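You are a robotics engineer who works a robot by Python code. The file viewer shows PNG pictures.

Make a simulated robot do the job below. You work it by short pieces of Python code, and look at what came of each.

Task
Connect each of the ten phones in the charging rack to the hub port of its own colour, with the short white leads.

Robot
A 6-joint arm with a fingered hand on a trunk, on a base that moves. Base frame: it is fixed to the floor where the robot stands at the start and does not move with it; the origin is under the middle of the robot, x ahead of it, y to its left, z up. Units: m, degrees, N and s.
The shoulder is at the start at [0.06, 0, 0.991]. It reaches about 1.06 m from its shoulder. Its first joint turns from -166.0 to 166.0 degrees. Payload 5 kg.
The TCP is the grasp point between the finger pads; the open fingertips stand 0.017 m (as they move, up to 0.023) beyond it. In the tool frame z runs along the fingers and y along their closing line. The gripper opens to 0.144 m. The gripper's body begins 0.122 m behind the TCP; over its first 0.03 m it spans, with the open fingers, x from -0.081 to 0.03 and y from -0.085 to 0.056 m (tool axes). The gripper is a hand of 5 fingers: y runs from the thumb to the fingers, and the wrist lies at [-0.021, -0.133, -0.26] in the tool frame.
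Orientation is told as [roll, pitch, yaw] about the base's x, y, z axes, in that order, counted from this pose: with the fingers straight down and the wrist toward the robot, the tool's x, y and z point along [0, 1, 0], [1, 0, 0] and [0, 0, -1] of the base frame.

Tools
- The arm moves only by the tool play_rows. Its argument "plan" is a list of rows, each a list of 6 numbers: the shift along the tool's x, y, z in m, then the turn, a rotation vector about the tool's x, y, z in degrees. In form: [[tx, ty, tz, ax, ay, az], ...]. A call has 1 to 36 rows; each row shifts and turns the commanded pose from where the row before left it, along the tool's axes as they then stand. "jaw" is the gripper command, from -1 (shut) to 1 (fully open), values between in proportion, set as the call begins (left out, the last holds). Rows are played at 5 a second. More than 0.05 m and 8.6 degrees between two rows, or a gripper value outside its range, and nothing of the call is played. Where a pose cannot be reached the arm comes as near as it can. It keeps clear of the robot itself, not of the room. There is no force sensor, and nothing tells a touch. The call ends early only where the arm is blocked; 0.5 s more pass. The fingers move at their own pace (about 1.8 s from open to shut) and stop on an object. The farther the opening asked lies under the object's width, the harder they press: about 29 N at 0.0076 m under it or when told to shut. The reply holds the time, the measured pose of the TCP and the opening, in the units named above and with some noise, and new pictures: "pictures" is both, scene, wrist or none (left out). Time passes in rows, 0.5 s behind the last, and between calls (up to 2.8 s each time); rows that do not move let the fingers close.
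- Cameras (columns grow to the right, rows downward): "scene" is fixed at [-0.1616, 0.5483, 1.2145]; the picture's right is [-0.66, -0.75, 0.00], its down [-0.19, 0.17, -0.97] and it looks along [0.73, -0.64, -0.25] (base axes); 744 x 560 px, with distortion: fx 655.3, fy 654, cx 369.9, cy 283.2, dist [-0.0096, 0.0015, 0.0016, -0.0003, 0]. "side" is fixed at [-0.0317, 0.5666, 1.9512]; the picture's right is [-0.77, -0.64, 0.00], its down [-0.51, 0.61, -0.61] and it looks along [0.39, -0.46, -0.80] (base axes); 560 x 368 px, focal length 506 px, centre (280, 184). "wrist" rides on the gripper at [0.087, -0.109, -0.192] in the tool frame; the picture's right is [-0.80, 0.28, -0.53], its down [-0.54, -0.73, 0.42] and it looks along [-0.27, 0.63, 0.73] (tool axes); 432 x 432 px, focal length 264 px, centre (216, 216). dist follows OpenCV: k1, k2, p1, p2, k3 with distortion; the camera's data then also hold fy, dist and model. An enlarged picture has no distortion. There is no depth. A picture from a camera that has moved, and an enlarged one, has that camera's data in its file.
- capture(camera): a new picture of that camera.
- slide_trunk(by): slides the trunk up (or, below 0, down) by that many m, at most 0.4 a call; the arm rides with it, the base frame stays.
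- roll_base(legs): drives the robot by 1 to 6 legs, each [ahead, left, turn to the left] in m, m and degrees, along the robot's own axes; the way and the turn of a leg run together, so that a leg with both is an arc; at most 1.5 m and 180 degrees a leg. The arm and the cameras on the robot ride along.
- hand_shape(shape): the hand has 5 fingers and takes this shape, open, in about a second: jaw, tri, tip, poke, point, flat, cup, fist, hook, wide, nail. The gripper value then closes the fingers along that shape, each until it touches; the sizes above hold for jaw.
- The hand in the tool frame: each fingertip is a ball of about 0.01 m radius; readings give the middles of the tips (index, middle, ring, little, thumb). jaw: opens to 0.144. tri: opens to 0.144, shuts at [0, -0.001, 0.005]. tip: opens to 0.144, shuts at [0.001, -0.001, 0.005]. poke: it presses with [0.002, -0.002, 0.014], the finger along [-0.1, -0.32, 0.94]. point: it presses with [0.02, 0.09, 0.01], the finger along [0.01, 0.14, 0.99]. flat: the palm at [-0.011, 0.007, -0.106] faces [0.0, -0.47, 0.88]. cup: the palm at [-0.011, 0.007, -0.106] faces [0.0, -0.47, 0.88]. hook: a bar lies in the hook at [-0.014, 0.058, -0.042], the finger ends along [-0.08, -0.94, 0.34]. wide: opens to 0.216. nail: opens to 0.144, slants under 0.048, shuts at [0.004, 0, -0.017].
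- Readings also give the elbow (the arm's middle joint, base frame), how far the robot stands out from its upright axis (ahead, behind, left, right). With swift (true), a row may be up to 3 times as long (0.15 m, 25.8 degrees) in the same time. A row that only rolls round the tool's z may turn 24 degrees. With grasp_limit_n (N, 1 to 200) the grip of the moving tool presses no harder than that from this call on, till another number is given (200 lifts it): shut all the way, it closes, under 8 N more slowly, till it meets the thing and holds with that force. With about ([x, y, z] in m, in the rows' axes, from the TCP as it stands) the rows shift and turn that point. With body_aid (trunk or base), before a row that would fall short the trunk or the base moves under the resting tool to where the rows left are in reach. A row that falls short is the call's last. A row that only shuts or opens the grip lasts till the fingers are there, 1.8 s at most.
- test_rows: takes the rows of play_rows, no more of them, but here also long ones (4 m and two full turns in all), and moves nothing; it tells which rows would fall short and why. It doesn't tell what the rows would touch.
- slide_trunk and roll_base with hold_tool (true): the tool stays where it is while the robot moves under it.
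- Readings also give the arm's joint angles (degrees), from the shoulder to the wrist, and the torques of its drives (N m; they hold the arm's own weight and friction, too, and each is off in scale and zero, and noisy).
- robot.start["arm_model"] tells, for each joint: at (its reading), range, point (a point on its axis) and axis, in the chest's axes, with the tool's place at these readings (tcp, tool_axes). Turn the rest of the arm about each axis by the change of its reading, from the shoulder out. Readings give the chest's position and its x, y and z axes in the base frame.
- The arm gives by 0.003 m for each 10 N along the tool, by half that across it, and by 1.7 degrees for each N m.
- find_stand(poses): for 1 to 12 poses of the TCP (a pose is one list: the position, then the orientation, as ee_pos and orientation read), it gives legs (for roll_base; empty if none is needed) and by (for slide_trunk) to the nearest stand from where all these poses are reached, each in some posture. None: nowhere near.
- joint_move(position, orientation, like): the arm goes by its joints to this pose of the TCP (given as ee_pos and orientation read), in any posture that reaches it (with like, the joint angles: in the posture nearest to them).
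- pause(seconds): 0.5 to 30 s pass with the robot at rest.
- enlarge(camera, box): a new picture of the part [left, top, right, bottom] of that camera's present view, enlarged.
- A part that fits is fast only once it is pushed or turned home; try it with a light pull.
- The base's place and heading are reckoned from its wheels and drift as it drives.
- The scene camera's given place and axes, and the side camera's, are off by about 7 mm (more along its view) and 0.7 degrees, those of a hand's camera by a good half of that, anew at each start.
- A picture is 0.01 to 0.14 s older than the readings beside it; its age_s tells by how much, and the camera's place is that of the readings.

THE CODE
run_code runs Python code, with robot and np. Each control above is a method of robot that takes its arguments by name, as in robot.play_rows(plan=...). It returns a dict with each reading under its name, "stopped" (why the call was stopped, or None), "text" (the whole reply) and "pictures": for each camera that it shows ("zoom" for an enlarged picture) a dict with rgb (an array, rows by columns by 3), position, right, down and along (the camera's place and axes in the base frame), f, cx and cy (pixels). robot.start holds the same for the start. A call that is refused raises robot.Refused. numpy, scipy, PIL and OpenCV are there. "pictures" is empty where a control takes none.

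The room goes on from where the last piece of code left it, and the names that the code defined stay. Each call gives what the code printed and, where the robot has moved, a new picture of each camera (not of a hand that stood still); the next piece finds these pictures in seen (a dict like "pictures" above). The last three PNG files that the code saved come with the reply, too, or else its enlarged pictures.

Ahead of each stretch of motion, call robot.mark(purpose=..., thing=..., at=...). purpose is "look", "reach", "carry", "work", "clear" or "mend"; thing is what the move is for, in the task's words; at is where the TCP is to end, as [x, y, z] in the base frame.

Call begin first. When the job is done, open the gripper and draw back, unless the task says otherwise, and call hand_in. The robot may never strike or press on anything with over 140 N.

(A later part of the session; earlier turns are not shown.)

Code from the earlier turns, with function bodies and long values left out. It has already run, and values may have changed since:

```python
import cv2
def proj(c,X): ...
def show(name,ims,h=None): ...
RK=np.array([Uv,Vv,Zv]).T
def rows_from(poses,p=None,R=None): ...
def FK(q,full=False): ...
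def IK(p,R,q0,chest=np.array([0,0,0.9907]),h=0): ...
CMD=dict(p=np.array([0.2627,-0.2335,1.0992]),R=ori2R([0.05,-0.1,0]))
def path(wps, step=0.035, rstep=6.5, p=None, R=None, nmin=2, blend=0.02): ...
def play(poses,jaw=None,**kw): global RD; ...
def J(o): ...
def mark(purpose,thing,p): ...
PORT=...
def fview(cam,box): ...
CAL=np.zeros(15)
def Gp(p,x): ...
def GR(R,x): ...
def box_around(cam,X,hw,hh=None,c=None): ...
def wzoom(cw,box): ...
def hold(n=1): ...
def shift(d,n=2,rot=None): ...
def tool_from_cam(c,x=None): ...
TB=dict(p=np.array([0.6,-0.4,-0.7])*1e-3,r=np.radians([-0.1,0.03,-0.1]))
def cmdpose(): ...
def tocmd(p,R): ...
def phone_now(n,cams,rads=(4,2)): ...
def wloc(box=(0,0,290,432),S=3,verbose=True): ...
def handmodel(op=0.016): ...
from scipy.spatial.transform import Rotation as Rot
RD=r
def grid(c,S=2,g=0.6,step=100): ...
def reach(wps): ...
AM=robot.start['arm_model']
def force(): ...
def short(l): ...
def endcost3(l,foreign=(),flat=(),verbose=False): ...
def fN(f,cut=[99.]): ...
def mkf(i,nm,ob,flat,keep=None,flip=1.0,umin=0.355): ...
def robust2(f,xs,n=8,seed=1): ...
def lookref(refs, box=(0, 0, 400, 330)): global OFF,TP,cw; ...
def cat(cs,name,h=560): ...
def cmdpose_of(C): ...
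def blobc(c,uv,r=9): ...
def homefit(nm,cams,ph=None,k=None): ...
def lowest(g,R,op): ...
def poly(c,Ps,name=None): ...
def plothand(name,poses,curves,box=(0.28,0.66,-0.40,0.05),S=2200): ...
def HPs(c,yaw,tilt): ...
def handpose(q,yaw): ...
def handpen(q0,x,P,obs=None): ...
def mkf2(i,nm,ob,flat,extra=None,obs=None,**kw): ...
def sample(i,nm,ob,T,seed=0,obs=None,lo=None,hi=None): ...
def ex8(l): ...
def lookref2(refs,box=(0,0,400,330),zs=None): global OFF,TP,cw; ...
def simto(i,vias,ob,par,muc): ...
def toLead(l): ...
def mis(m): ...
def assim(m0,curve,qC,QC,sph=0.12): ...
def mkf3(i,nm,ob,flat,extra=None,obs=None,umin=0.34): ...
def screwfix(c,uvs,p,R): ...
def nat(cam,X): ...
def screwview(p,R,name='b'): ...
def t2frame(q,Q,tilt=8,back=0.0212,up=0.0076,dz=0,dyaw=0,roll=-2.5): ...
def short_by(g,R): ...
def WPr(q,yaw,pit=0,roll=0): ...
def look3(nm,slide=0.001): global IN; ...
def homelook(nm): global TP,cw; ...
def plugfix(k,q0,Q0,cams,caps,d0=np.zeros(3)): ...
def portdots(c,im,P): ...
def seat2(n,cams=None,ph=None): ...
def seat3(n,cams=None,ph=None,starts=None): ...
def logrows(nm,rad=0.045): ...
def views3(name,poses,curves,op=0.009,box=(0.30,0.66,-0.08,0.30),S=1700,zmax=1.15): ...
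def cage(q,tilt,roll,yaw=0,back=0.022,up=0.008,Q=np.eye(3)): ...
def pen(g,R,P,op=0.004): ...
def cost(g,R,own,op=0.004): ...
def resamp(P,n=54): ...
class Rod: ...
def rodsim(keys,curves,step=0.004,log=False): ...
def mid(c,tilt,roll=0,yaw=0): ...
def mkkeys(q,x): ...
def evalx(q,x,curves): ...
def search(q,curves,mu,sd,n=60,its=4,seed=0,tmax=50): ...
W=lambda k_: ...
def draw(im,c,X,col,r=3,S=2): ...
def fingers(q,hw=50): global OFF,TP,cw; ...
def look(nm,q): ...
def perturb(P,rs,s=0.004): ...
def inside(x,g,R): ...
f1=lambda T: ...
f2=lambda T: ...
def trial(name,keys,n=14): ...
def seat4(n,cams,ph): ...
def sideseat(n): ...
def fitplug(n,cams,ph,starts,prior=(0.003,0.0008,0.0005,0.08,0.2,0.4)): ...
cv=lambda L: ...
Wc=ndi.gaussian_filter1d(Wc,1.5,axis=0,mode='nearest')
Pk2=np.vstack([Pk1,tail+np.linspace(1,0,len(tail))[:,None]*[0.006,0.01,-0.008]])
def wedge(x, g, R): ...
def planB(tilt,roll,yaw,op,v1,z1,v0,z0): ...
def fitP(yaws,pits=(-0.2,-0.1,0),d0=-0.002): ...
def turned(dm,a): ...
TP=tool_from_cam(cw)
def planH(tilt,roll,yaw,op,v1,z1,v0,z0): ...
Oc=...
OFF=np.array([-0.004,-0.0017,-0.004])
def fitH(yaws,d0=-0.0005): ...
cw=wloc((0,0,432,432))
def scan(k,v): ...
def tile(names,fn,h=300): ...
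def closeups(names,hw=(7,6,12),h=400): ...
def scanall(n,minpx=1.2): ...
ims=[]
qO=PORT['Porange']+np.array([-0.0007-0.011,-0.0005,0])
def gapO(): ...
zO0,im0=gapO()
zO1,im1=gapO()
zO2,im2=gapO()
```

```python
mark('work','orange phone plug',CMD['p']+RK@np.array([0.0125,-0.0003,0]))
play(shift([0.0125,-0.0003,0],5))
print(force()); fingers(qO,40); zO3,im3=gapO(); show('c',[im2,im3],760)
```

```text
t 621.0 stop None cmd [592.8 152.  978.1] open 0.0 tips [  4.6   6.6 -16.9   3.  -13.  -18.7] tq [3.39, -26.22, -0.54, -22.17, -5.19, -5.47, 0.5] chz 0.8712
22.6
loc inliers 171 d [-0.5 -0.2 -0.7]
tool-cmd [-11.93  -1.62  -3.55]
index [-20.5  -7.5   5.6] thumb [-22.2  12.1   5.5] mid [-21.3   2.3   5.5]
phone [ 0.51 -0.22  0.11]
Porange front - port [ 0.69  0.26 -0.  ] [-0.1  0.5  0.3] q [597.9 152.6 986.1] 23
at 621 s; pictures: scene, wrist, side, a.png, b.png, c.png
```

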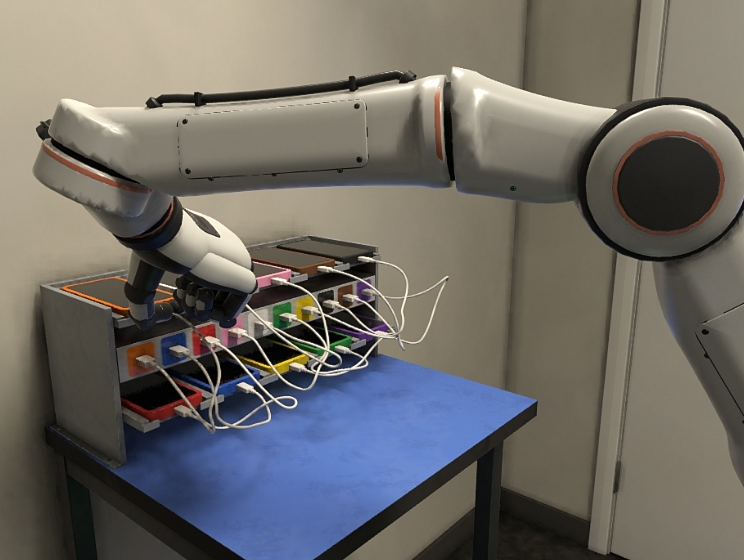

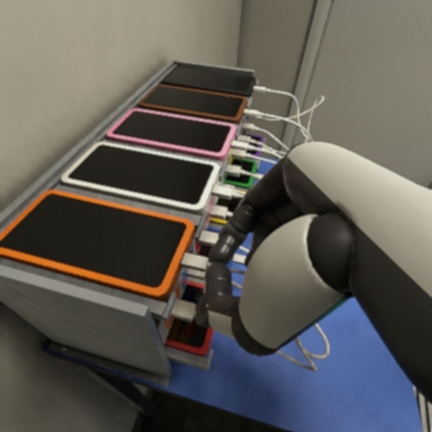

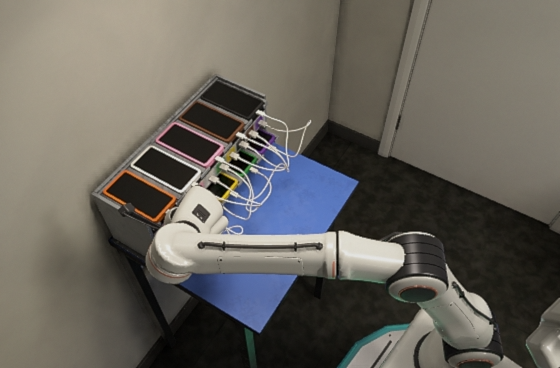

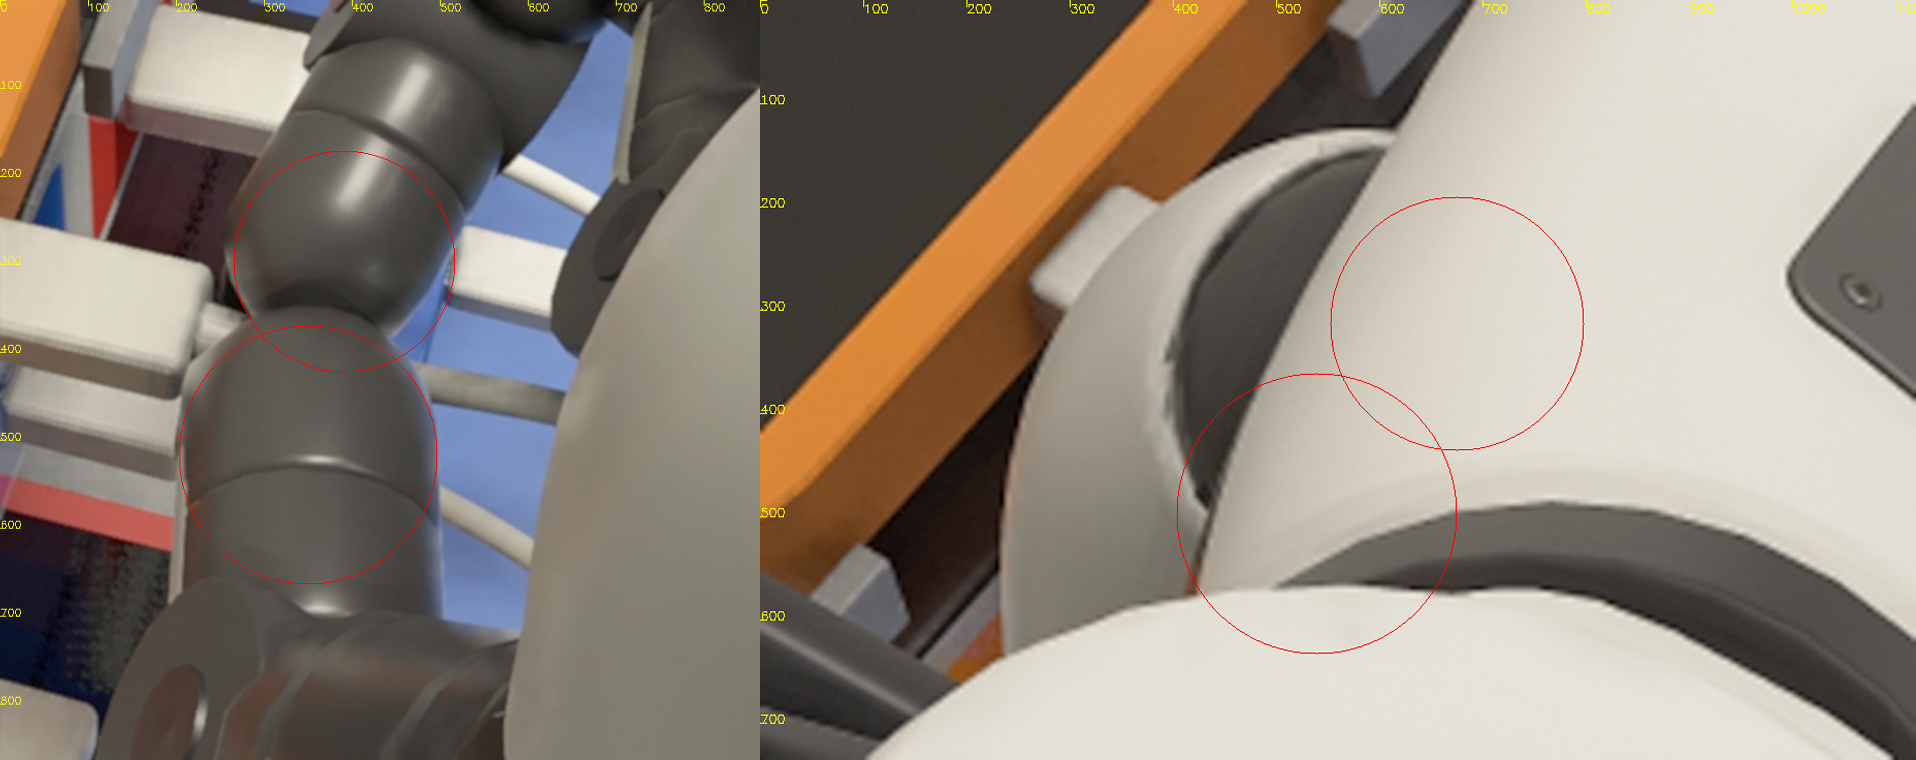

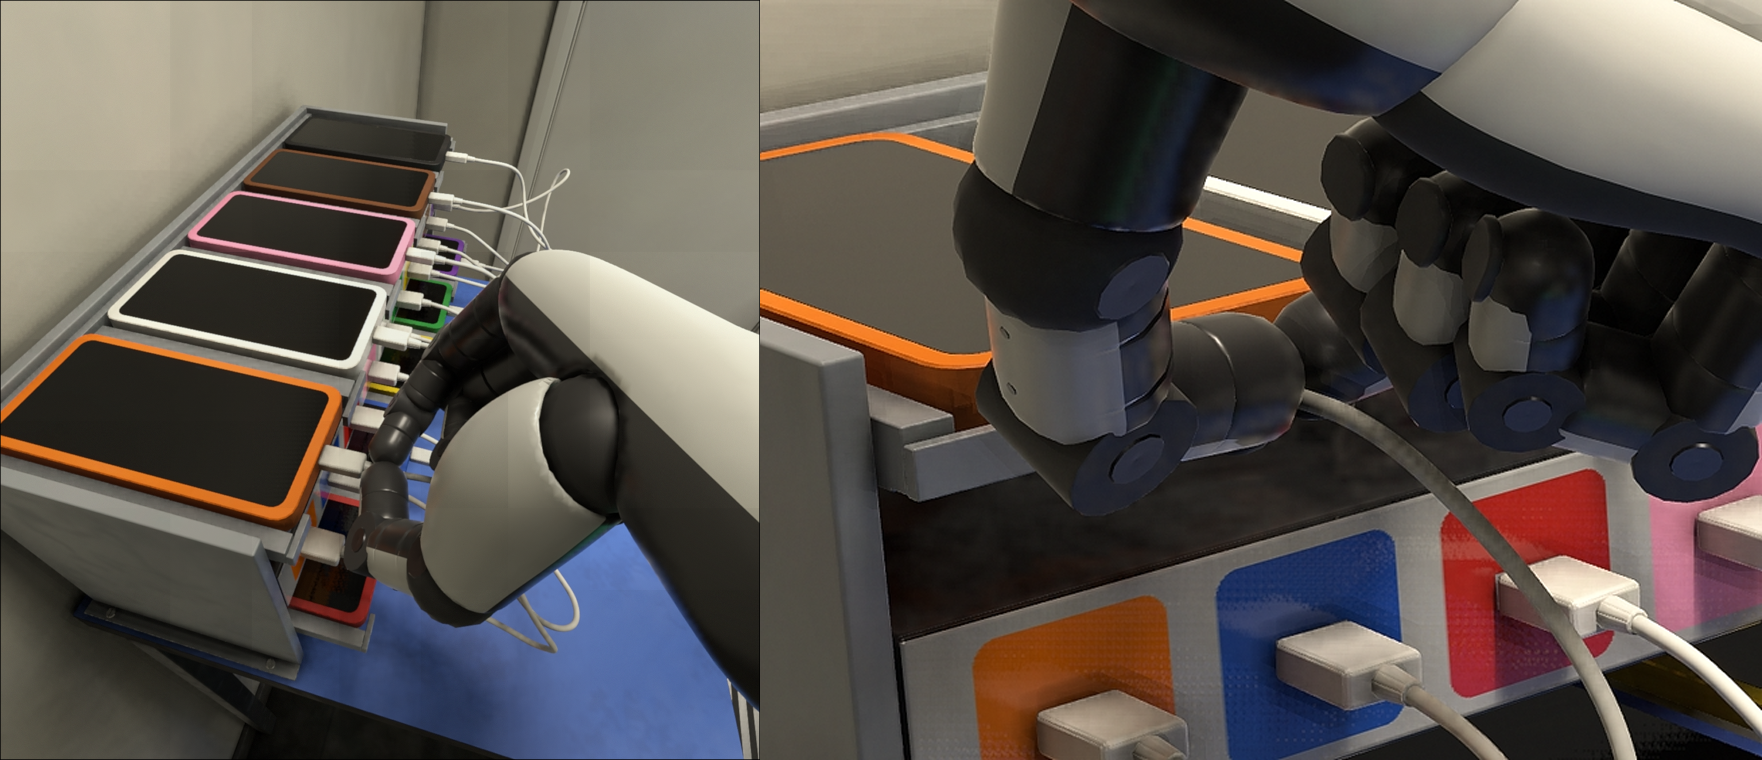

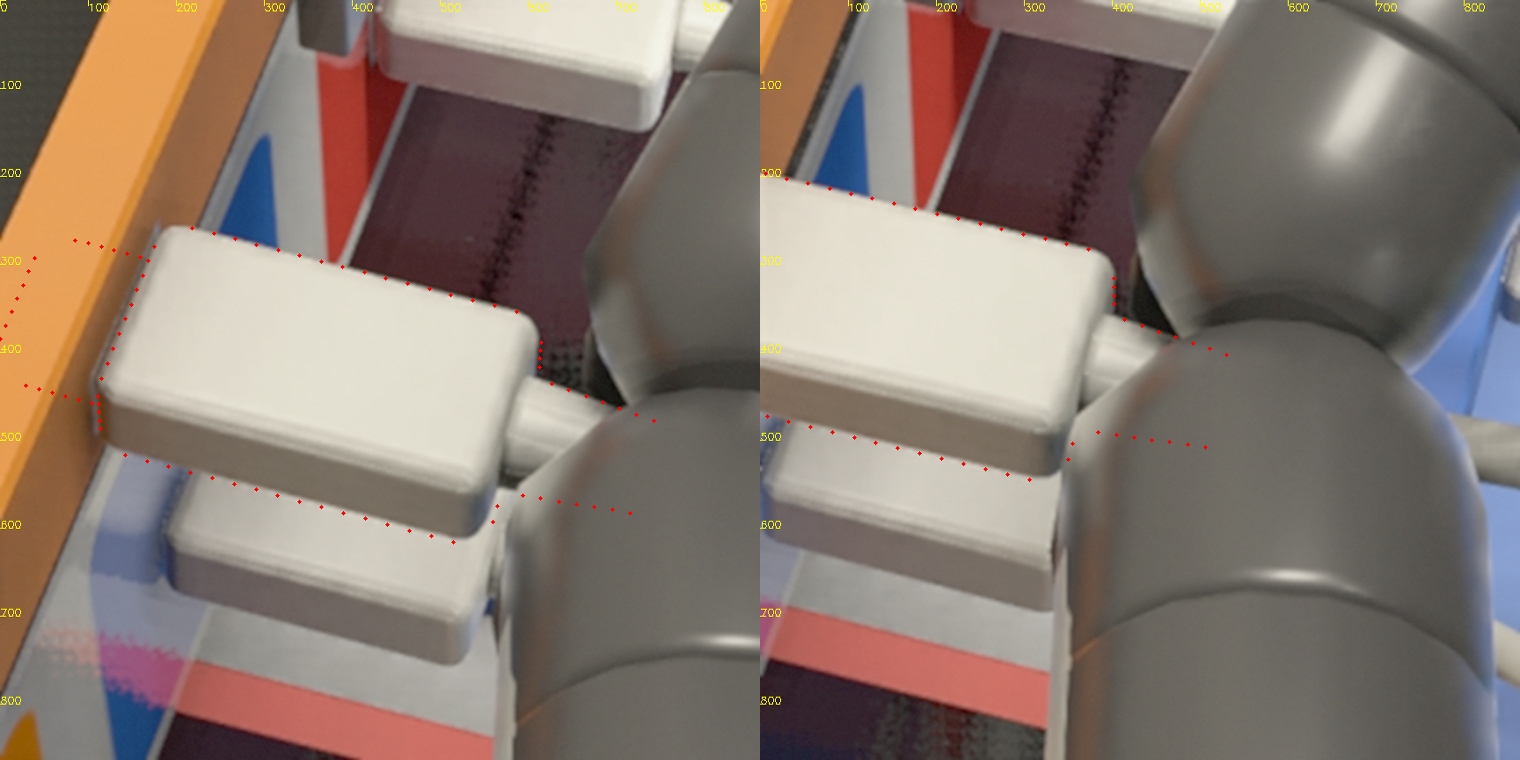

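```python
mark('work','orange phone plug',CMD['p']+RK@np.array([-0.0112,0,0]))
play(shift([-0.0112,0,0],4))
print(force()); fingers(qO,40); zO4,im4=gapO(); show('c',[im2,im4],760)
```

```text
t 622.1 stop None cmd [581.5 152.  978.2] open 0.0 tips [  4.5   6.7 -16.1   2.1 -13.1 -17.7] tq [-0.36, -27.47, -0.49, -17.52, -2.62, -0.51, -0.23] chz 0.8715
-3.2
loc inliers 166 d [ 0.5 -0.9 -1. ]
tool-cmd [-2.62 -2.2  -3.96]
index [-22.   -8.3   4.5] thumb [-24.3  11.6   3.7] mid [-23.2   1.7   4.1]
phone [-0.14 -0.56  0.29]
Porange front - port [ 0.38  0.24 -0.01] [-0.2 -2.3  1. ] q [596.9 152.1 985.6] 29
at 622 s; pictures: scene, wrist, side, a.png, b.png, c.png
```

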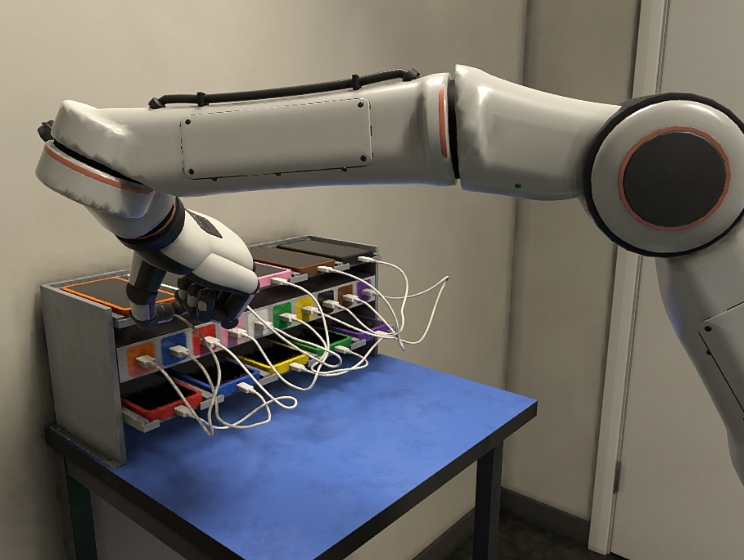

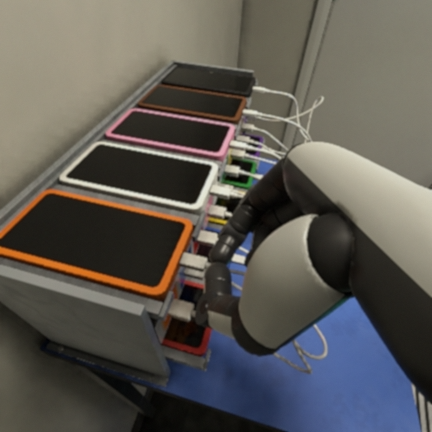

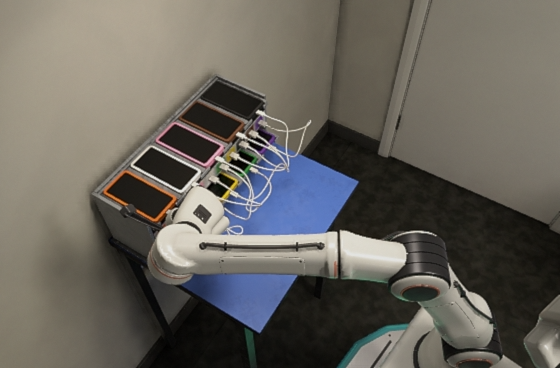

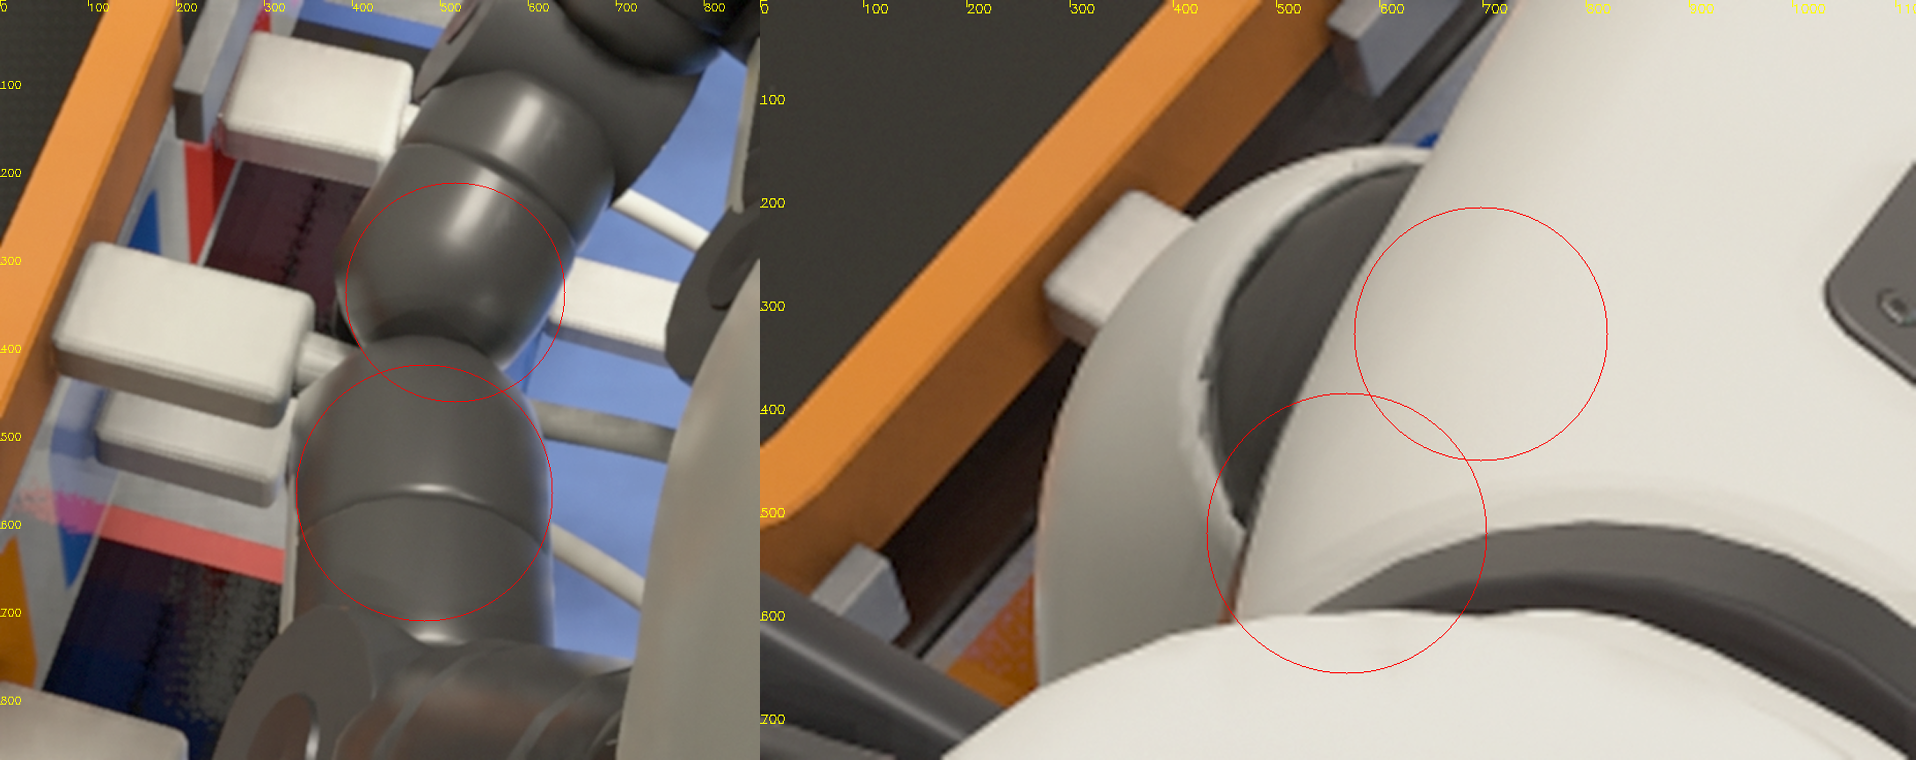

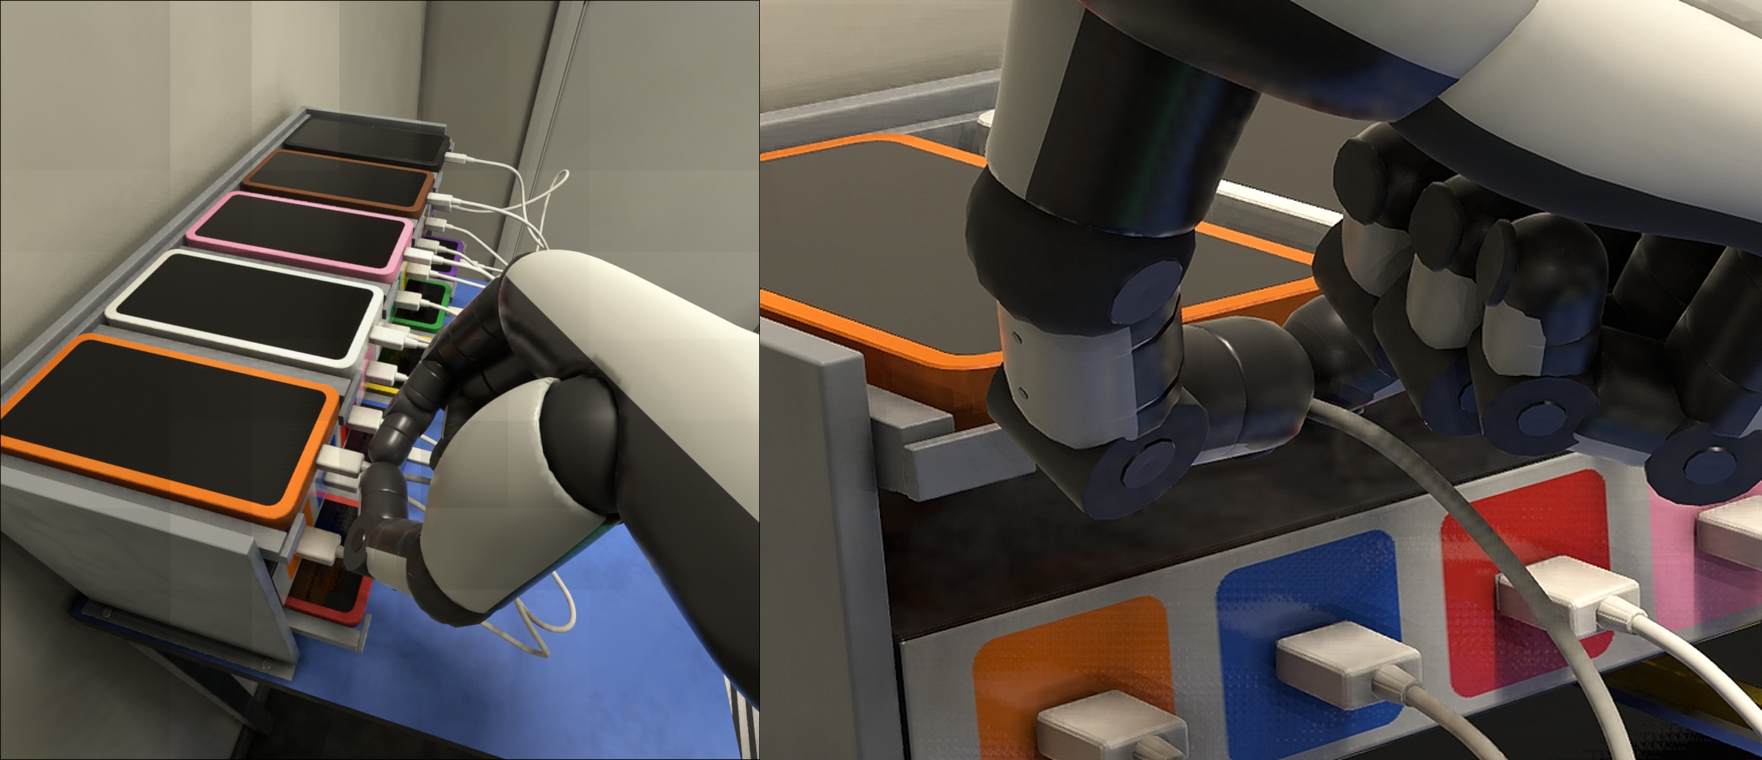

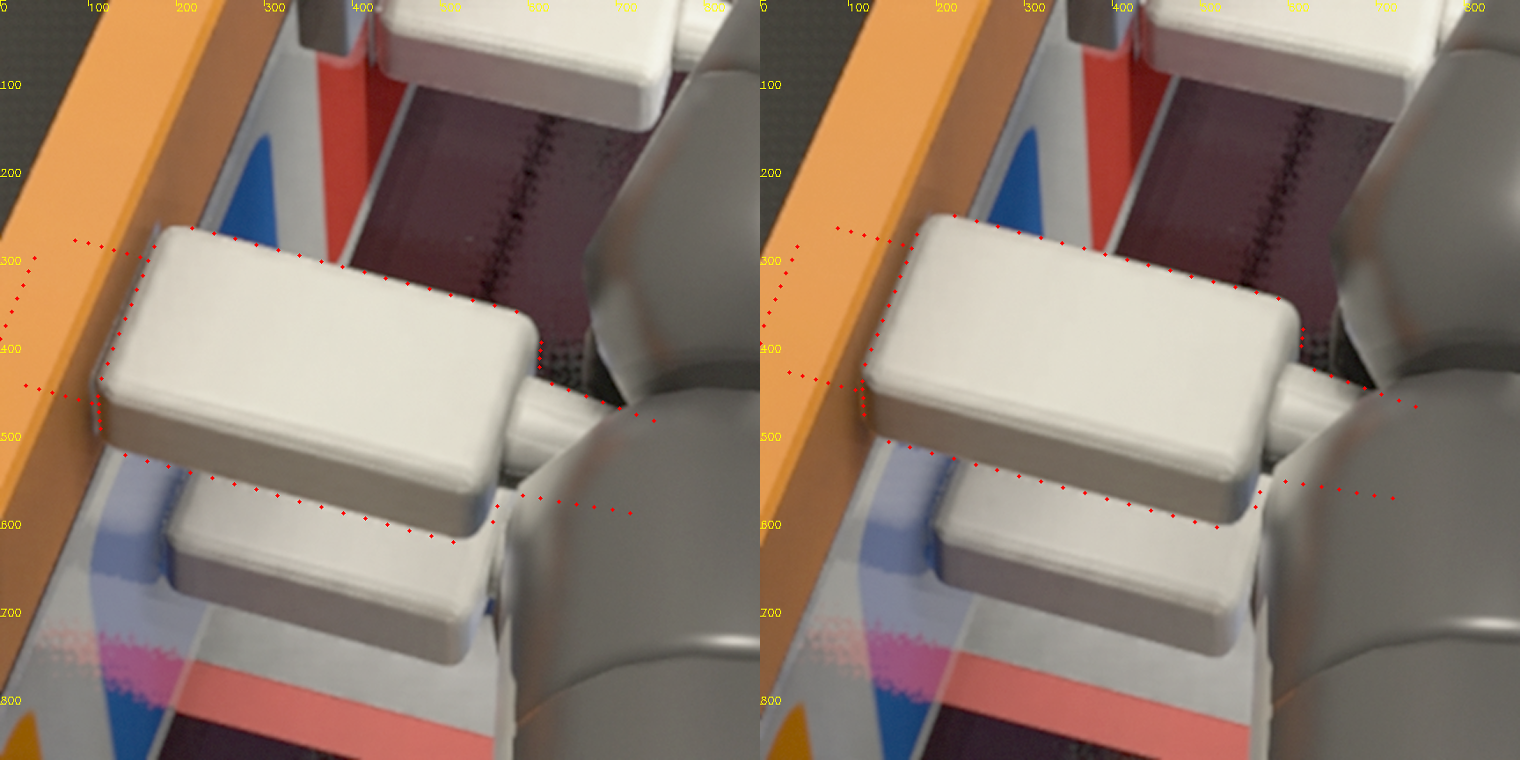

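```python
def openmodel():
    o=dict(handmodel(0.024))
    M={'index':[((9,82,5),10.3),((8,88,-20),12),((7,82,-50),13),((8,58,-103),14)],'thumb':[((0,-83,3),11),((0,-80,-28),14.5),((0,-70,-66),17),((0,-45,-120),26)],
       'wrist':[((-15,-50,-160),40),((-21,-90,-210),55),((-21,-133,-260),60),((87,-109,-192),25)]}
    for k,v in M.items():
        P=np.array([a for a,_ in v])/1000; r=np.array([b for _,b in v])/1000; s=np.linspace(0,len(v)-1,10*(len(v)-1)+1)
        o[k]=(np.stack([np.interp(s,np.arange(len(v)),P[:,i]) for i in range(3)],1),np.interp(s,np.arange(len(v)),r))
    return o
OM=openmodel(); TH=np.array([0,-0.083,0.003])
def thumbpose(t,pitch,yaw,roll=0):
    p=np.radians(pitch); R=np.array([[0,1,0],[np.sin(p),0,np.cos(p)],[np.cos(p),0,-np.sin(p)]],float).T
    R=Rot.from_euler('z',yaw,degrees=True).as_matrix()@R@Rot.from_euler('z',roll,degrees=True).as_matrix()
    return np.array(t)-R@TH,R
Rnow=np.array([[0.586,0.0782,0.9238],[0.570,0.0765,0.919],[0.55,0.074,0.908],[0.53,0.071,0.894],[0.51,0.066,0.880],[0.49,0.060,0.871]])
Bnow=np.array([[0.586,0.1254,0.924],[0.57,0.126,0.919],[0.55,0.13,0.910],[0.53,0.14,0.897],[0.51,0.15,0.885]])
dn_=lambda X:np.stack([np.interp(np.linspace(0,len(X)-1,40),np.arange(len(X)),X[:,i]) for i in range(3)],1)
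plugs=np.vstack([PORT[n]+[-u,y,0] for n in PORT if n!='Hred' for u in np.arange(0.004,0.031,0.004) for y in ((-0.004,0.004) if u<0.02 else (0,))])
obs2={'O':(np.array(Oc),.0018),'W':(np.array(Wc),.0018),'Pk':(np.array(Pk2),.0018),'R':(dn_(Rnow),.0018),'B':(dn_(Bnow),.0018),'plugs':(plugs,.0045)}
def clr2(p,R):
    o=[]
    for n_,(X,r0) in obs2.items():
        c_={k:float((np.linalg.norm((p+P@R.T)[:,None]-X[None],axis=2)-r[:,None]).min()-r0)*1e3 for k,(P,r) in OM.items()}; m=min(c_,key=c_.get); o.append('%s %s %.0f'%(n_,m[:3],c_[m]))
    boxes=[((0.6023,-0.275,0.974),(0.77,0.205,1.0)),((0.616,-0.275,0.90),(0.75,0.203,0.95)),((0.568,-0.275,0.854),(0.75,0.203,0.8726))]
    g={k:min(float((np.linalg.norm(np.maximum(np.maximum(np.array(lo)-(p+P@R.T),(p+P@R.T)-np.array(hi)),0),axis=1)-r).min()) for lo,hi in boxes)*1e3 for k,(P,r) in OM.items()}; m=min(g,key=g.get)
    return ' | '.join(o)+' | rack %s %.0f'%(m[:3],g[m])
tR=np.array([0.5842,0.0782+0.0138,0.9245])
for pitch in (20,30,40):
  for yaw in (0,-8):
    for roll in (0,-25,-45):
        w=thumbpose(tR,pitch,yaw,roll); ang=np.degrees(Rot.from_matrix(cmdpose()[1].T@w[1]).magnitude())
        print(pitch,yaw,roll,round(ang),clr2(*w),reach([W(thumbpose(tR+[-0.07,0.005,0.08],pitch,yaw,roll)),W(w)])[:120])
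print(np.round(RD['joint angles'],1))
```

```text
20 0 0 95 O thu 29 | W rin 22 | Pk thu 46 | R thu 1 | B thu 21 | plugs thu 18 | rack thu 21 would fall short: row 1, 2 (row 1: joint 4 at its end (1 is at the shoulder); short by 0.012 m and 10.0 degrees; another
20 0 -25 118 O thu 21 | W thu 30 | Pk thu 46 | R thu 1 | B thu 20 | plugs thu 18 | rack thu 21 would fall short: row 1, 2 (row 1: joint 4 at its end (1 is at the shoulder); short by 0.02 m and 23.0 degrees; another 
20 0 -45 137 O mid 13 | W thu 34 | Pk thu 46 | R thu 1 | B thu 20 | plugs mid 11 | rack ind 19 would fall short: row 1, 2 (row 1: joint 4 at its end (1 is at the shoulder); short by 0.023 m and 34.0 degrees; another
20 -8 0 91 O thu 20 | W rin 23 | Pk thu 46 | R thu 1 | B thu 19 | plugs thu 18 | rack thu 21 would fall short: row 2 (row 2: joint 4 at its end (1 is at the shoulder); short by 0.095 m and 3.0 degrees; another pos
20 -8 -25 113 O thu 11 | W thu 37 | Pk thu 46 | R thu 1 | B thu 19 | plugs thu 18 | rack thu 21 would fall short: row 1, 2 (row 1: joint 4 at its end (1 is at the shoulder); short by 0.012 m and 13.0 degrees; another
20 -8 -45 132 O thu 5 | W thu 40 | Pk thu 46 | R thu 1 | B thu 18 | plugs mid 10 | rack mid 13 would fall short: row 1, 2 (row 1: joint 4 at its end (1 is at the shoulder); short by 0.015 m and 21.0 degrees; another
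30 0 0 93 O thu 31 | W thu 20 | Pk thu 46 | R thu 1 | B thu 21 | plugs thu 18 | rack mid 15 would fall short: row 1, 2 (row 1: joint 4 at its end (1 is at the shoulder); short by 0.004 m and 3.0 degrees; another 
30 0 -25 117 O thu 24 | W thu 26 | Pk thu 46 | R thu 1 | B thu 20 | plugs thu 18 | rack mid 13 would fall short: row 1, 2 (row 1: joint 4 at its end (1 is at the shoulder); short by 0.014 m and 16.0 degrees; another
30 0 -45 136 O mid 15 | W thu 30 | Pk thu 46 | R thu 1 | B thu 20 | plugs mid 10 | rack mid 7 would fall short: row 1, 2 (row 1: joint 4 at its end (1 is at the shoulder); short by 0.017 m and 27.0 degrees; another
30 -8 0 88 O thu 24 | W rin 22 | Pk thu 46 | R thu 1 | B thu 20 | plugs thu 18 | rack mid 15 ok
30 -8 -25 111 O thu 16 | W thu 32 | Pk thu 46 | R thu 1 | B thu 19 | plugs thu 18 | rack mid 13 would fall short: row 1, 2 (row 1: joint 4 at its end (1 is at the shoulder); short by 0.004 m and 5.0 degrees; another 
30 -8 -45 130 O thu 10 | W thu 36 | Pk thu 46 | R thu 1 | B thu 19 | plugs mid 10 | rack mid 2 would fall short: row 1, 2 (row 1: joint 4 at its end (1 is at the shoulder); short by 0.008 m and 14.0 degrees; another
40 0 0 91 O thu 35 | W thu 18 | Pk thu 46 | R thu 1 | B thu 21 | plugs thu 18 | rack mid 10 would fall short: row 2 (row 2: joint 4 at its end (1 is at the shoulder); short by 0.036 m and 1.0 degrees; another pos
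40 0 -25 116 O thu 28 | W thu 23 | Pk thu 46 | R thu 1 | B thu 20 | plugs thu 18 | rack mid 9 would fall short: row 1, 2 (row 1: joint 4 at its end (1 is at the shoulder); short by 0.009 m and 11.0 degrees; another
40 0 -45 135 O mid 19 | W thu 27 | Pk thu 46 | R thu 1 | B thu 20 | plugs mid 8 | rack mid -2 would fall short: row 1, 2 (row 1: joint 4 at its end (1 is at the shoulder); short by 0.014 m and 25.0 degrees; another
40 -8 0 85 O thu 28 | W thu 24 | Pk thu 46 | R thu 1 | B thu 20 | plugs thu 18 | rack mid 10 ok
40 -8 -25 110 O thu 21 | W thu 29 | Pk thu 46 | R thu 1 | B thu 20 | plugs thu 18 | rack mid 9 would fall short: row 2 (row 2: joint 4 at its end (1 is at the shoulder); short by 0.084 m and 1.0 degrees; another pos
40 -8 -45 129 O thu 15 | W thu 32 | Pk thu 46 | R thu 1 | B thu 19 | plugs mid 9 | rack ind -3 would fall short: row 1, 2 (row 1: joint 4 at its end (1 is at the shoulder); short by 0.006 m and 11.0 degrees; another
[-36.5  23.8   0.   71.4 -80.7 100.5 105.2]
at 622 s; pictures: scene, wrist, side
```

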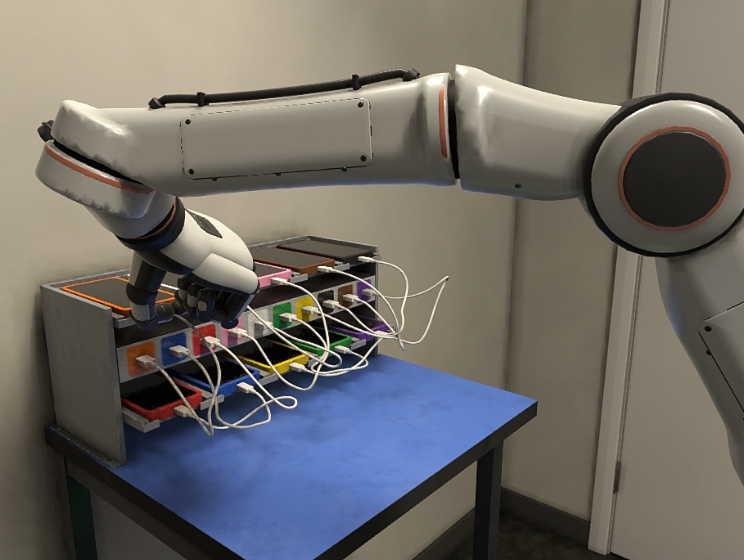

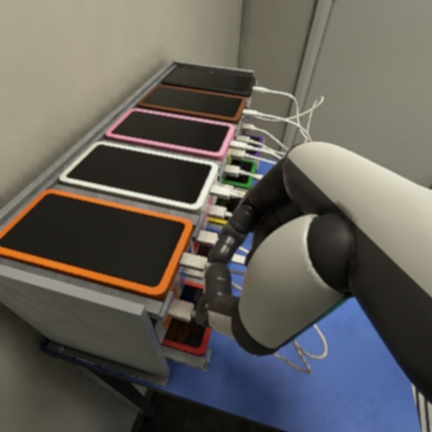

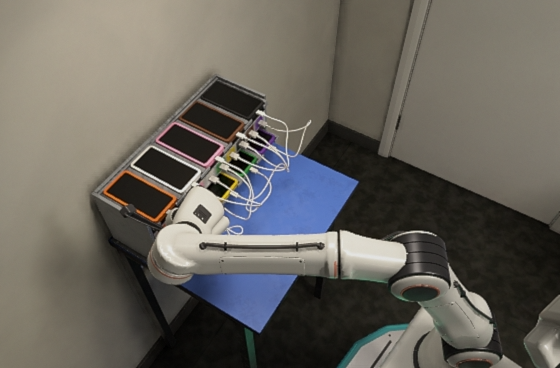

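```python
print(AM['range'])
for pitch in (28,35):
  for yaw in (-8,-14):
    for roll in (8,16,24):
        w=thumbpose(tR,pitch,yaw,roll); ang=np.degrees(Rot.from_matrix(cmdpose()[1].T@w[1]).magnitude())
        print(pitch,yaw,roll,round(ang),clr2(*w),reach([W(thumbpose(tR+[-0.07,0.005,0.08],pitch,yaw,roll)),W(thumbpose(tR+[-0.05,0.005,0.03],pitch,yaw,roll)),W(w)])[:100])
```

```text
[[-164.0, 164.0], [-84.0, 118.0], [0.0, 0.0], [2.0, 147.0], [-164.0, 164.0], [-164.0, 164.0], [-172.0, 172.0]]
28 -8 8 81 O thu 25 | W rin 21 | Pk thu 46 | R thu 1 | B thu 20 | plugs thu 18 | rack mid 16 ok
28 -8 16 73 O thu 27 | W mid 19 | Pk lit 45 | R thu 1 | B thu 20 | plugs mid 17 | rack mid 16 ok
28 -8 24 66 O thu 28 | W mid 18 | Pk lit 32 | R thu 1 | B thu 20 | plugs mid 16 | rack mid 16 ok
28 -14 8 77 O thu 19 | W rin 21 | Pk thu 46 | R thu 1 | B thu 19 | plugs thu 17 | rack mid 18 ok
28 -14 16 70 O thu 21 | W mid 19 | Pk thu 46 | R thu 1 | B thu 19 | plugs mid 17 | rack mid 19 ok
28 -14 24 63 O thu 23 | W mid 18 | Pk lit 39 | R thu 1 | B thu 19 | plugs mid 17 | rack thu 21 ok
35 -8 8 79 O thu 28 | W rin 22 | Pk thu 46 | R thu 1 | B thu 20 | plugs thu 18 | rack mid 10 ok
35 -8 16 71 O thu 30 | W mid 21 | Pk lit 43 | R thu 1 | B thu 20 | plugs mid 15 | rack mid 8 ok
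35 -8 24 64 O thu 31 | W mid 19 | Pk lit 30 | R thu 1 | B thu 20 | plugs mid 15 | rack mid 7 ok
35 -14 8 75 O thu 23 | W rin 21 | Pk thu 46 | R thu 1 | B thu 19 | plugs thu 17 | rack mid 11 ok
35 -14 16 67 O thu 25 | W mid 20 | Pk thu 46 | R thu 1 | B thu 19 | plugs mid 16 | rack mid 10 ok
35 -14 24 60 O thu 26 | W mid 18 | Pk lit 35 | R thu 1 | B thu 20 | plugs mid 16 | rack mid 11 ok
at 622 s; pictures: scene, wrist, side
```

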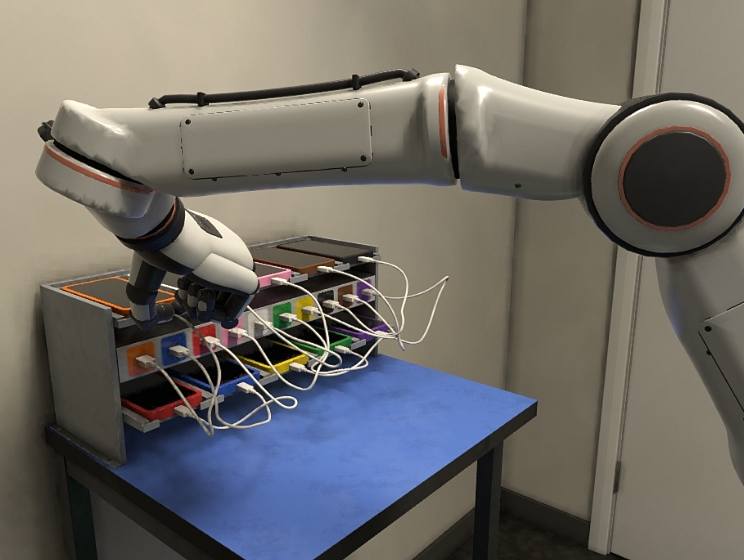

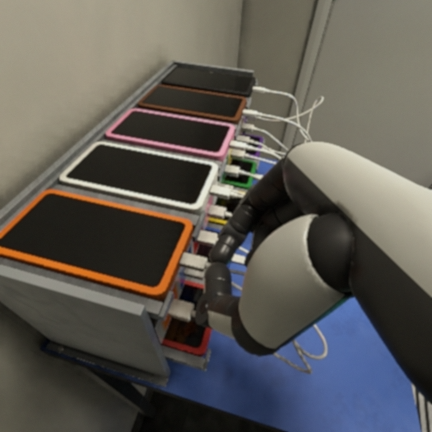

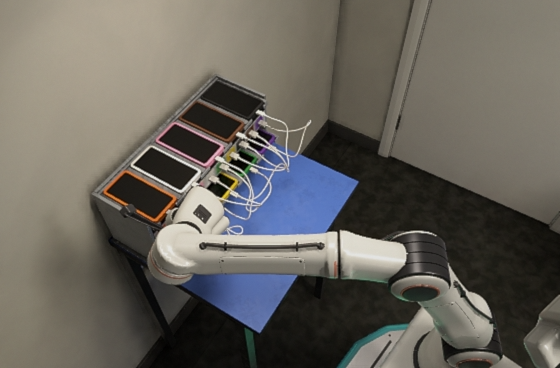

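```python
oriT=(28,-12,14)
p0,R0_=cmdpose(); p0=p0+OFF
k1=(p0+np.array([-0.014,0,0.04]),R0_)
k3=thumbpose(tR+[-0.062,0.008,0.06],*oriT); k4=thumbpose(tR+[-0.024,0.003,0.012],*oriT)
from scipy.spatial.transform import Slerp
k2=((k1[0]+k3[0])/2+[-0.005,0,0.018],Slerp([0,1],Rot.from_matrix([R0_,k3[1]]))(0.55).as_matrix())
keys=[k1,k2,k3,k4]
pp=path([tocmd(*W(k)) for k in keys],step=0.022,rstep=6.5,blend=0.012)
q=np.radians(np.array(RD['joint angles'])) if False else np.array(RD['joint angles'],float)
for P_c,R_c in pp:
    a=Gp(P_c@RK,CAL)+TB['p']+OFF; b=Rot.from_rotvec(TB['r']).as_matrix()@GR(RK.T@R_c,CAL)
    print(np.round(a*1e3).astype(int),'thumb',np.round((a+b@TH)*1e3).astype(int),clr2(a,b))
r=robot.test_rows(plan=rows_from(pp)); print(r['text'][:600])
```

```text
[574 150 984] thumb [579 233 978] O mid 16 | W ind -2 | Pk ind 60 | R ind 53 | B ind 74 | plugs ind -5 | rack ind 10
[569 150 997] thumb [574 233 991] O mid 30 | W ind 5 | Pk ind 72 | R ind 67 | B ind 85 | plugs ind 4 | rack ind 15
[ 564  149 1012] thumb [ 569  232 1006] O mid 45 | W ind 17 | Pk ind 85 | R ind 82 | B ind 98 | plugs ind 17 | rack ind 24
[ 562  145 1020] thumb [ 562  227 1007] O mid 54 | W ind 32 | Pk ind 98 | R ind 97 | B ind 112 | plugs ind 31 | rack ind 31
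[ 560  138 1027] thumb [ 555  219 1007] O thu 60 | W ind 46 | Pk ind 101 | R ind 111 | B thu 115 | plugs ind 44 | rack thu 39
[ 558  131 1034] thumb [ 547  209 1006] O thu 52 | W ind 61 | Pk ind 108 | R ind 126 | B thu 109 | plugs thu 52 | rack thu 44
[ 556  124 1041] thumb [ 540  197 1005] O thu 42 | W ind 77 | Pk ind 116 | R thu 138 | B thu 103 | plugs thu 47 | rack thu 51
[ 554  116 1049] thumb [ 534  184 1005] O thu 33 | W ind 93 | Pk ind 127 | R thu 129 | B thu 97 | plugs thu 43 | rack thu 58
[ 553  108 1054] thumb [ 529  169 1002] O thu 23 | W mid 94 | Pk ind 137 | R thu 118 | B thu 89 | plugs thu 40 | rack thu 62
[ 553   99 1055] thumb [526 152 997] O thu 13 | W thu 86 | Pk lit 136 | R thu 104 | B thu 79 | plugs thu 39 | rack thu 65
[ 553   90 1056] thumb [524 134 992] O thu 12 | W thu 69 | Pk thu 122 | R thu 91 | B thu 73 | plugs thu 44 | rack thu 68
[ 553   81 1056] thumb [523 117 988] O thu 21 | W thu 53 | Pk thu 108 | R thu 80 | B thu 70 | plugs thu 52 | rack thu 69
[ 554   74 1055] thumb [524 102 982] O thu 31 | W thu 37 | Pk thu 93 | R thu 69 | B thu 68 | plugs thu 55 | rack thu 67
[ 564   71 1042] thumb [534  98 969] O thu 29 | W thu 32 | Pk thu 79 | R thu 53 | B thu 55 | plugs thu 47 | rack thu 57
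[ 575   70 1028] thumb [545  97 956] O thu 25 | W thu 33 | Pk thu 67 | R thu 36 | B thu 40 | plugs thu 44 | rack thu 49
[ 584   69 1017] thumb [554  96 945] O thu 23 | W thu 34 | Pk thu 59 | R thu 23 | B thu 30 | plugs thu 34 | rack thu 46
[ 590   68 1009] thumb [560  95 936] O thu 22 | W thu 34 | Pk thu 55 | R thu 15 | B thu 24 | plugs thu 27 | rack mid 44
every row is in reach
fingertips at the last pose, as now bent (base frame): [[0.561, 0.153, 1.026], [0.5, 0.142, 1.04], [0.485, 0.123, 1.037], [0.474, 0.107, 1.036], [0.55, 0.157, 1.01]]
at 622 s; pictures: scene, wrist, side
```

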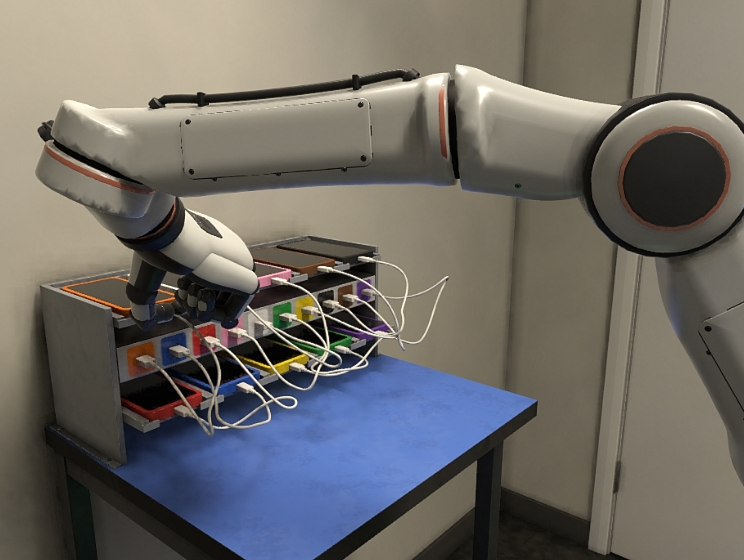

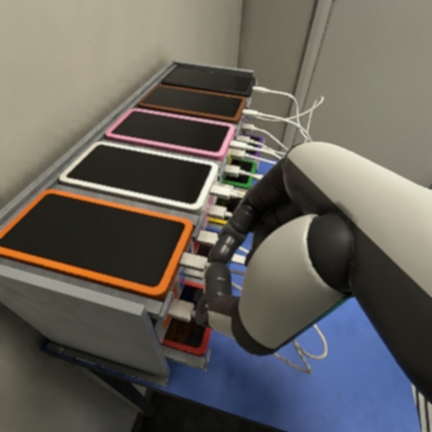

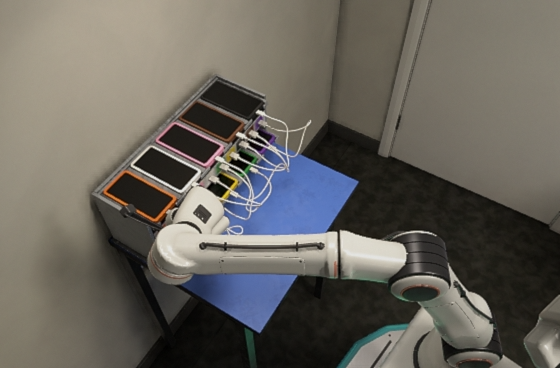

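```python
k3=thumbpose(tR+[-0.06,0.007,0.066],*oriT)
k2=((k1[0]+k3[0])/2+[-0.004,0,0.032],Slerp([0,1],Rot.from_matrix([R0_,k3[1]]))(0.6).as_matrix())
pp=path([tocmd(*W(k)) for k in (k1,k2,k3,k4,thumbpose(tR,*oriT))],step=0.022,rstep=6.5,blend=0.012)
q=np.array(RD['joint angles'],float); ch=np.array(RD['chest position']); print(ch,RD['chest axes'],RD['elbow'],RD['robot x, y, heading'])
hd=np.degrees(np.arctan2(RD['chest axes'][0][1],RD['chest axes'][0][0]))
for P_c,R_c in pp:
    q,e=IK(P_c,R_c,q,ch,hd); a=Gp(P_c@RK,CAL)+TB['p']+OFF; b=Rot.from_rotvec(TB['r']).as_matrix()@GR(RK.T@R_c,CAL)
    print(np.round(q).astype(int),round(e,4),np.round(FK(q,True)[2][3]+ch,2),clr2(a,b)[:22])
```

```text
[-0.1586  0.0022  0.8715] [[1.0, -0.0009, -0.0012], [0.0009, 1.0, -0.0013], [0.0012, 0.0013, 1.0]] [0.0429, 0.1033, 1.1811] [-0.1598, -0.0015, -0.4]
[-37  24   0  69 -82 103 102] 0.0 [0.05 0.11 1.18] O mid 16 | W ind -2 | 
[-37  24   0  68 -82 105 101] 0.0 [0.04 0.11 1.18] O mid 29 | W ind 4 | P
[-37  23   0  67 -83 106  99] 0.0 [0.04 0.11 1.18] O mid 44 | W ind 16 | 
[-38  21   0  70 -85 104  99] 0.0 [0.03 0.1  1.19] O mid 54 | W ind 31 | 
[-38  18   0  75 -89 100 100] 0.0 [0.02 0.09 1.2 ] O mid 63 | W ind 45 | 
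[-39  15   0  81 -92  95 102] 0.0 [0.   0.08 1.2 ] O thu 57 | W ind 62 | 
[-39  12   0  87 -96  91 103] 0.0 [-0.01  0.07  1.21] O thu 50 | W ind 79 | 
[ -39    9    0   92 -101   86  105] 0.0 [-0.03  0.06  1.22] O thu 43 | W ind 97 | 
[ -39    6    0   98 -106   81  107] 0.0 [-0.04  0.05  1.22] O thu 37 | W rin 106 |
[ -37    2    0  104 -112   76  111] 0.0 [-0.06  0.04  1.22] O thu 29 | W thu 100 |
[ -35    0    0  110 -120   71  116] 0.0 [-0.07  0.02  1.23] O thu 21 | W thu 81 | 
[ -32   -2    0  116 -129   66  121] 0.0 [-0.08  0.02  1.23] O thu 22 | W thu 62 | 
[ -29   -4    0  121 -139   63  127] 0.0 [-0.09  0.01  1.23] O thu 31 | W thu 44 | 
[ -27   -3    0  122 -145   62  132] 0.0 [-0.08  0.01  1.23] O thu 33 | W thu 32 | 
[ -26    0    0  122 -147   64  134] 0.0 [-0.07  0.02  1.23] O thu 27 | W thu 31 | 
[ -26    2    0  121 -149   65  136] 0.0 [-0.05  0.03  1.22] O thu 24 | W thu 33 | 
[ -25    5    0  120 -151   65  138] 0.0 [-0.04  0.03  1.22] O thu 22 | W mid 32 | 
[ -25    7    0  119 -152   65  138] 0.0 [-0.03  0.04  1.22] O thu 22 | W mid 23 | 
[ -24    8    0  117 -152   65  139] 0.0 [-0.02  0.04  1.22] O thu 22 | W mid 20 |
at 622 s; pictures: none, as the robot has not moved
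```

```python
mark('clear','orange phone plug',tocmd(*W(k1))[0])
play(hold(2)+path([tocmd(*W(k1))],step=0.016,nmin=3),jaw=J(0.026))
print(force())
mark('mend','red lead plug in the hub',tocmd(*W(k3))[0])
play(path([tocmd(*W(k)) for k in (k2,k3)],step=0.022,rstep=6.5,blend=0.015),jaw=1)
def thumbview(hw=60):
    global cw,TP,OFF
    cw=wloc((0,0,432,432)); TP=tool_from_cam(cw); print('tool-cmd',np.round((TP[0]-cmdpose()[0])*1e3,2),np.round(np.degrees(Rot.from_matrix(TP[1]@cmdpose()[1].T).as_rotvec()),2))
    tips=np.array(RD['fingertips']); tt=TP[0]+TP[1]@tips[4]; print('thumb',np.round(tt*1e3,1),'tool',np.round(tips[4]*1e3,1),'to target',np.round((tR-tt)*1e3,1))
    c0=(tt+PORT['Hred']-[0.011,0,0])/2; out=[]
    for cf in (wzoom(cw,box_around('wrist',c0,hw)),fview('scene',box_around('scene',c0,hw*0.75)),fview('side',box_around('side',c0,hw*0.5))):
        im=grid(cf,2,0.7); uv=proj(cf,tt); rr=0.011*cf['f']/((tt-cf['p'])@cf['R'][2]); cv2.circle(im,(int(uv[0]*2+1),int(uv[1]*2+1)),int(rr*2),(255,0,0),1); out.append(im)
    show('a',out[:2],700); show('b',[out[2],cw],640); return tt
tt=thumbview(80); print(np.round(np.array(RD['fingertips'])*1e3))
```

```text
t 624.3 stop None cmd [ 567.5  152.  1018.2] open 0.0267 tips [  2.8  24.1 -16.1   2.7 -25.  -17.8] tq [0.95, -26.17, 0.19, -17.38, -2.96, -1.23, -0.03] chz 0.8713
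0.2
t 627.2 stop None cmd [ 558.4   73.7 1067. ] open 0.1382 tips [  1.   80.1   3.6   0.3 -83.    3.8] tq [1.05, -17.54, 0.13, -19.15, -2.12, 1.4, 0.11] chz 0.8713
loc inliers 151 d [ 1.5 -1.1  1.6]
tool-cmd [-5.28 -2.41 -4.28] [-0.11  0.12  0.37]
thumb [523.4  98.1 989.9] tool [  0.3 -83.    3.8] to target [ 60.8  -6.1 -65.4]
[[  1.  80.   4.]
 [-12.  -5. -67.]
 [-36.  -9. -79.]
 [-51. -12. -88.]
 [  0. -83.   4.]]
at 627 s; pictures: scene, wrist, side, a.png, b.png
```

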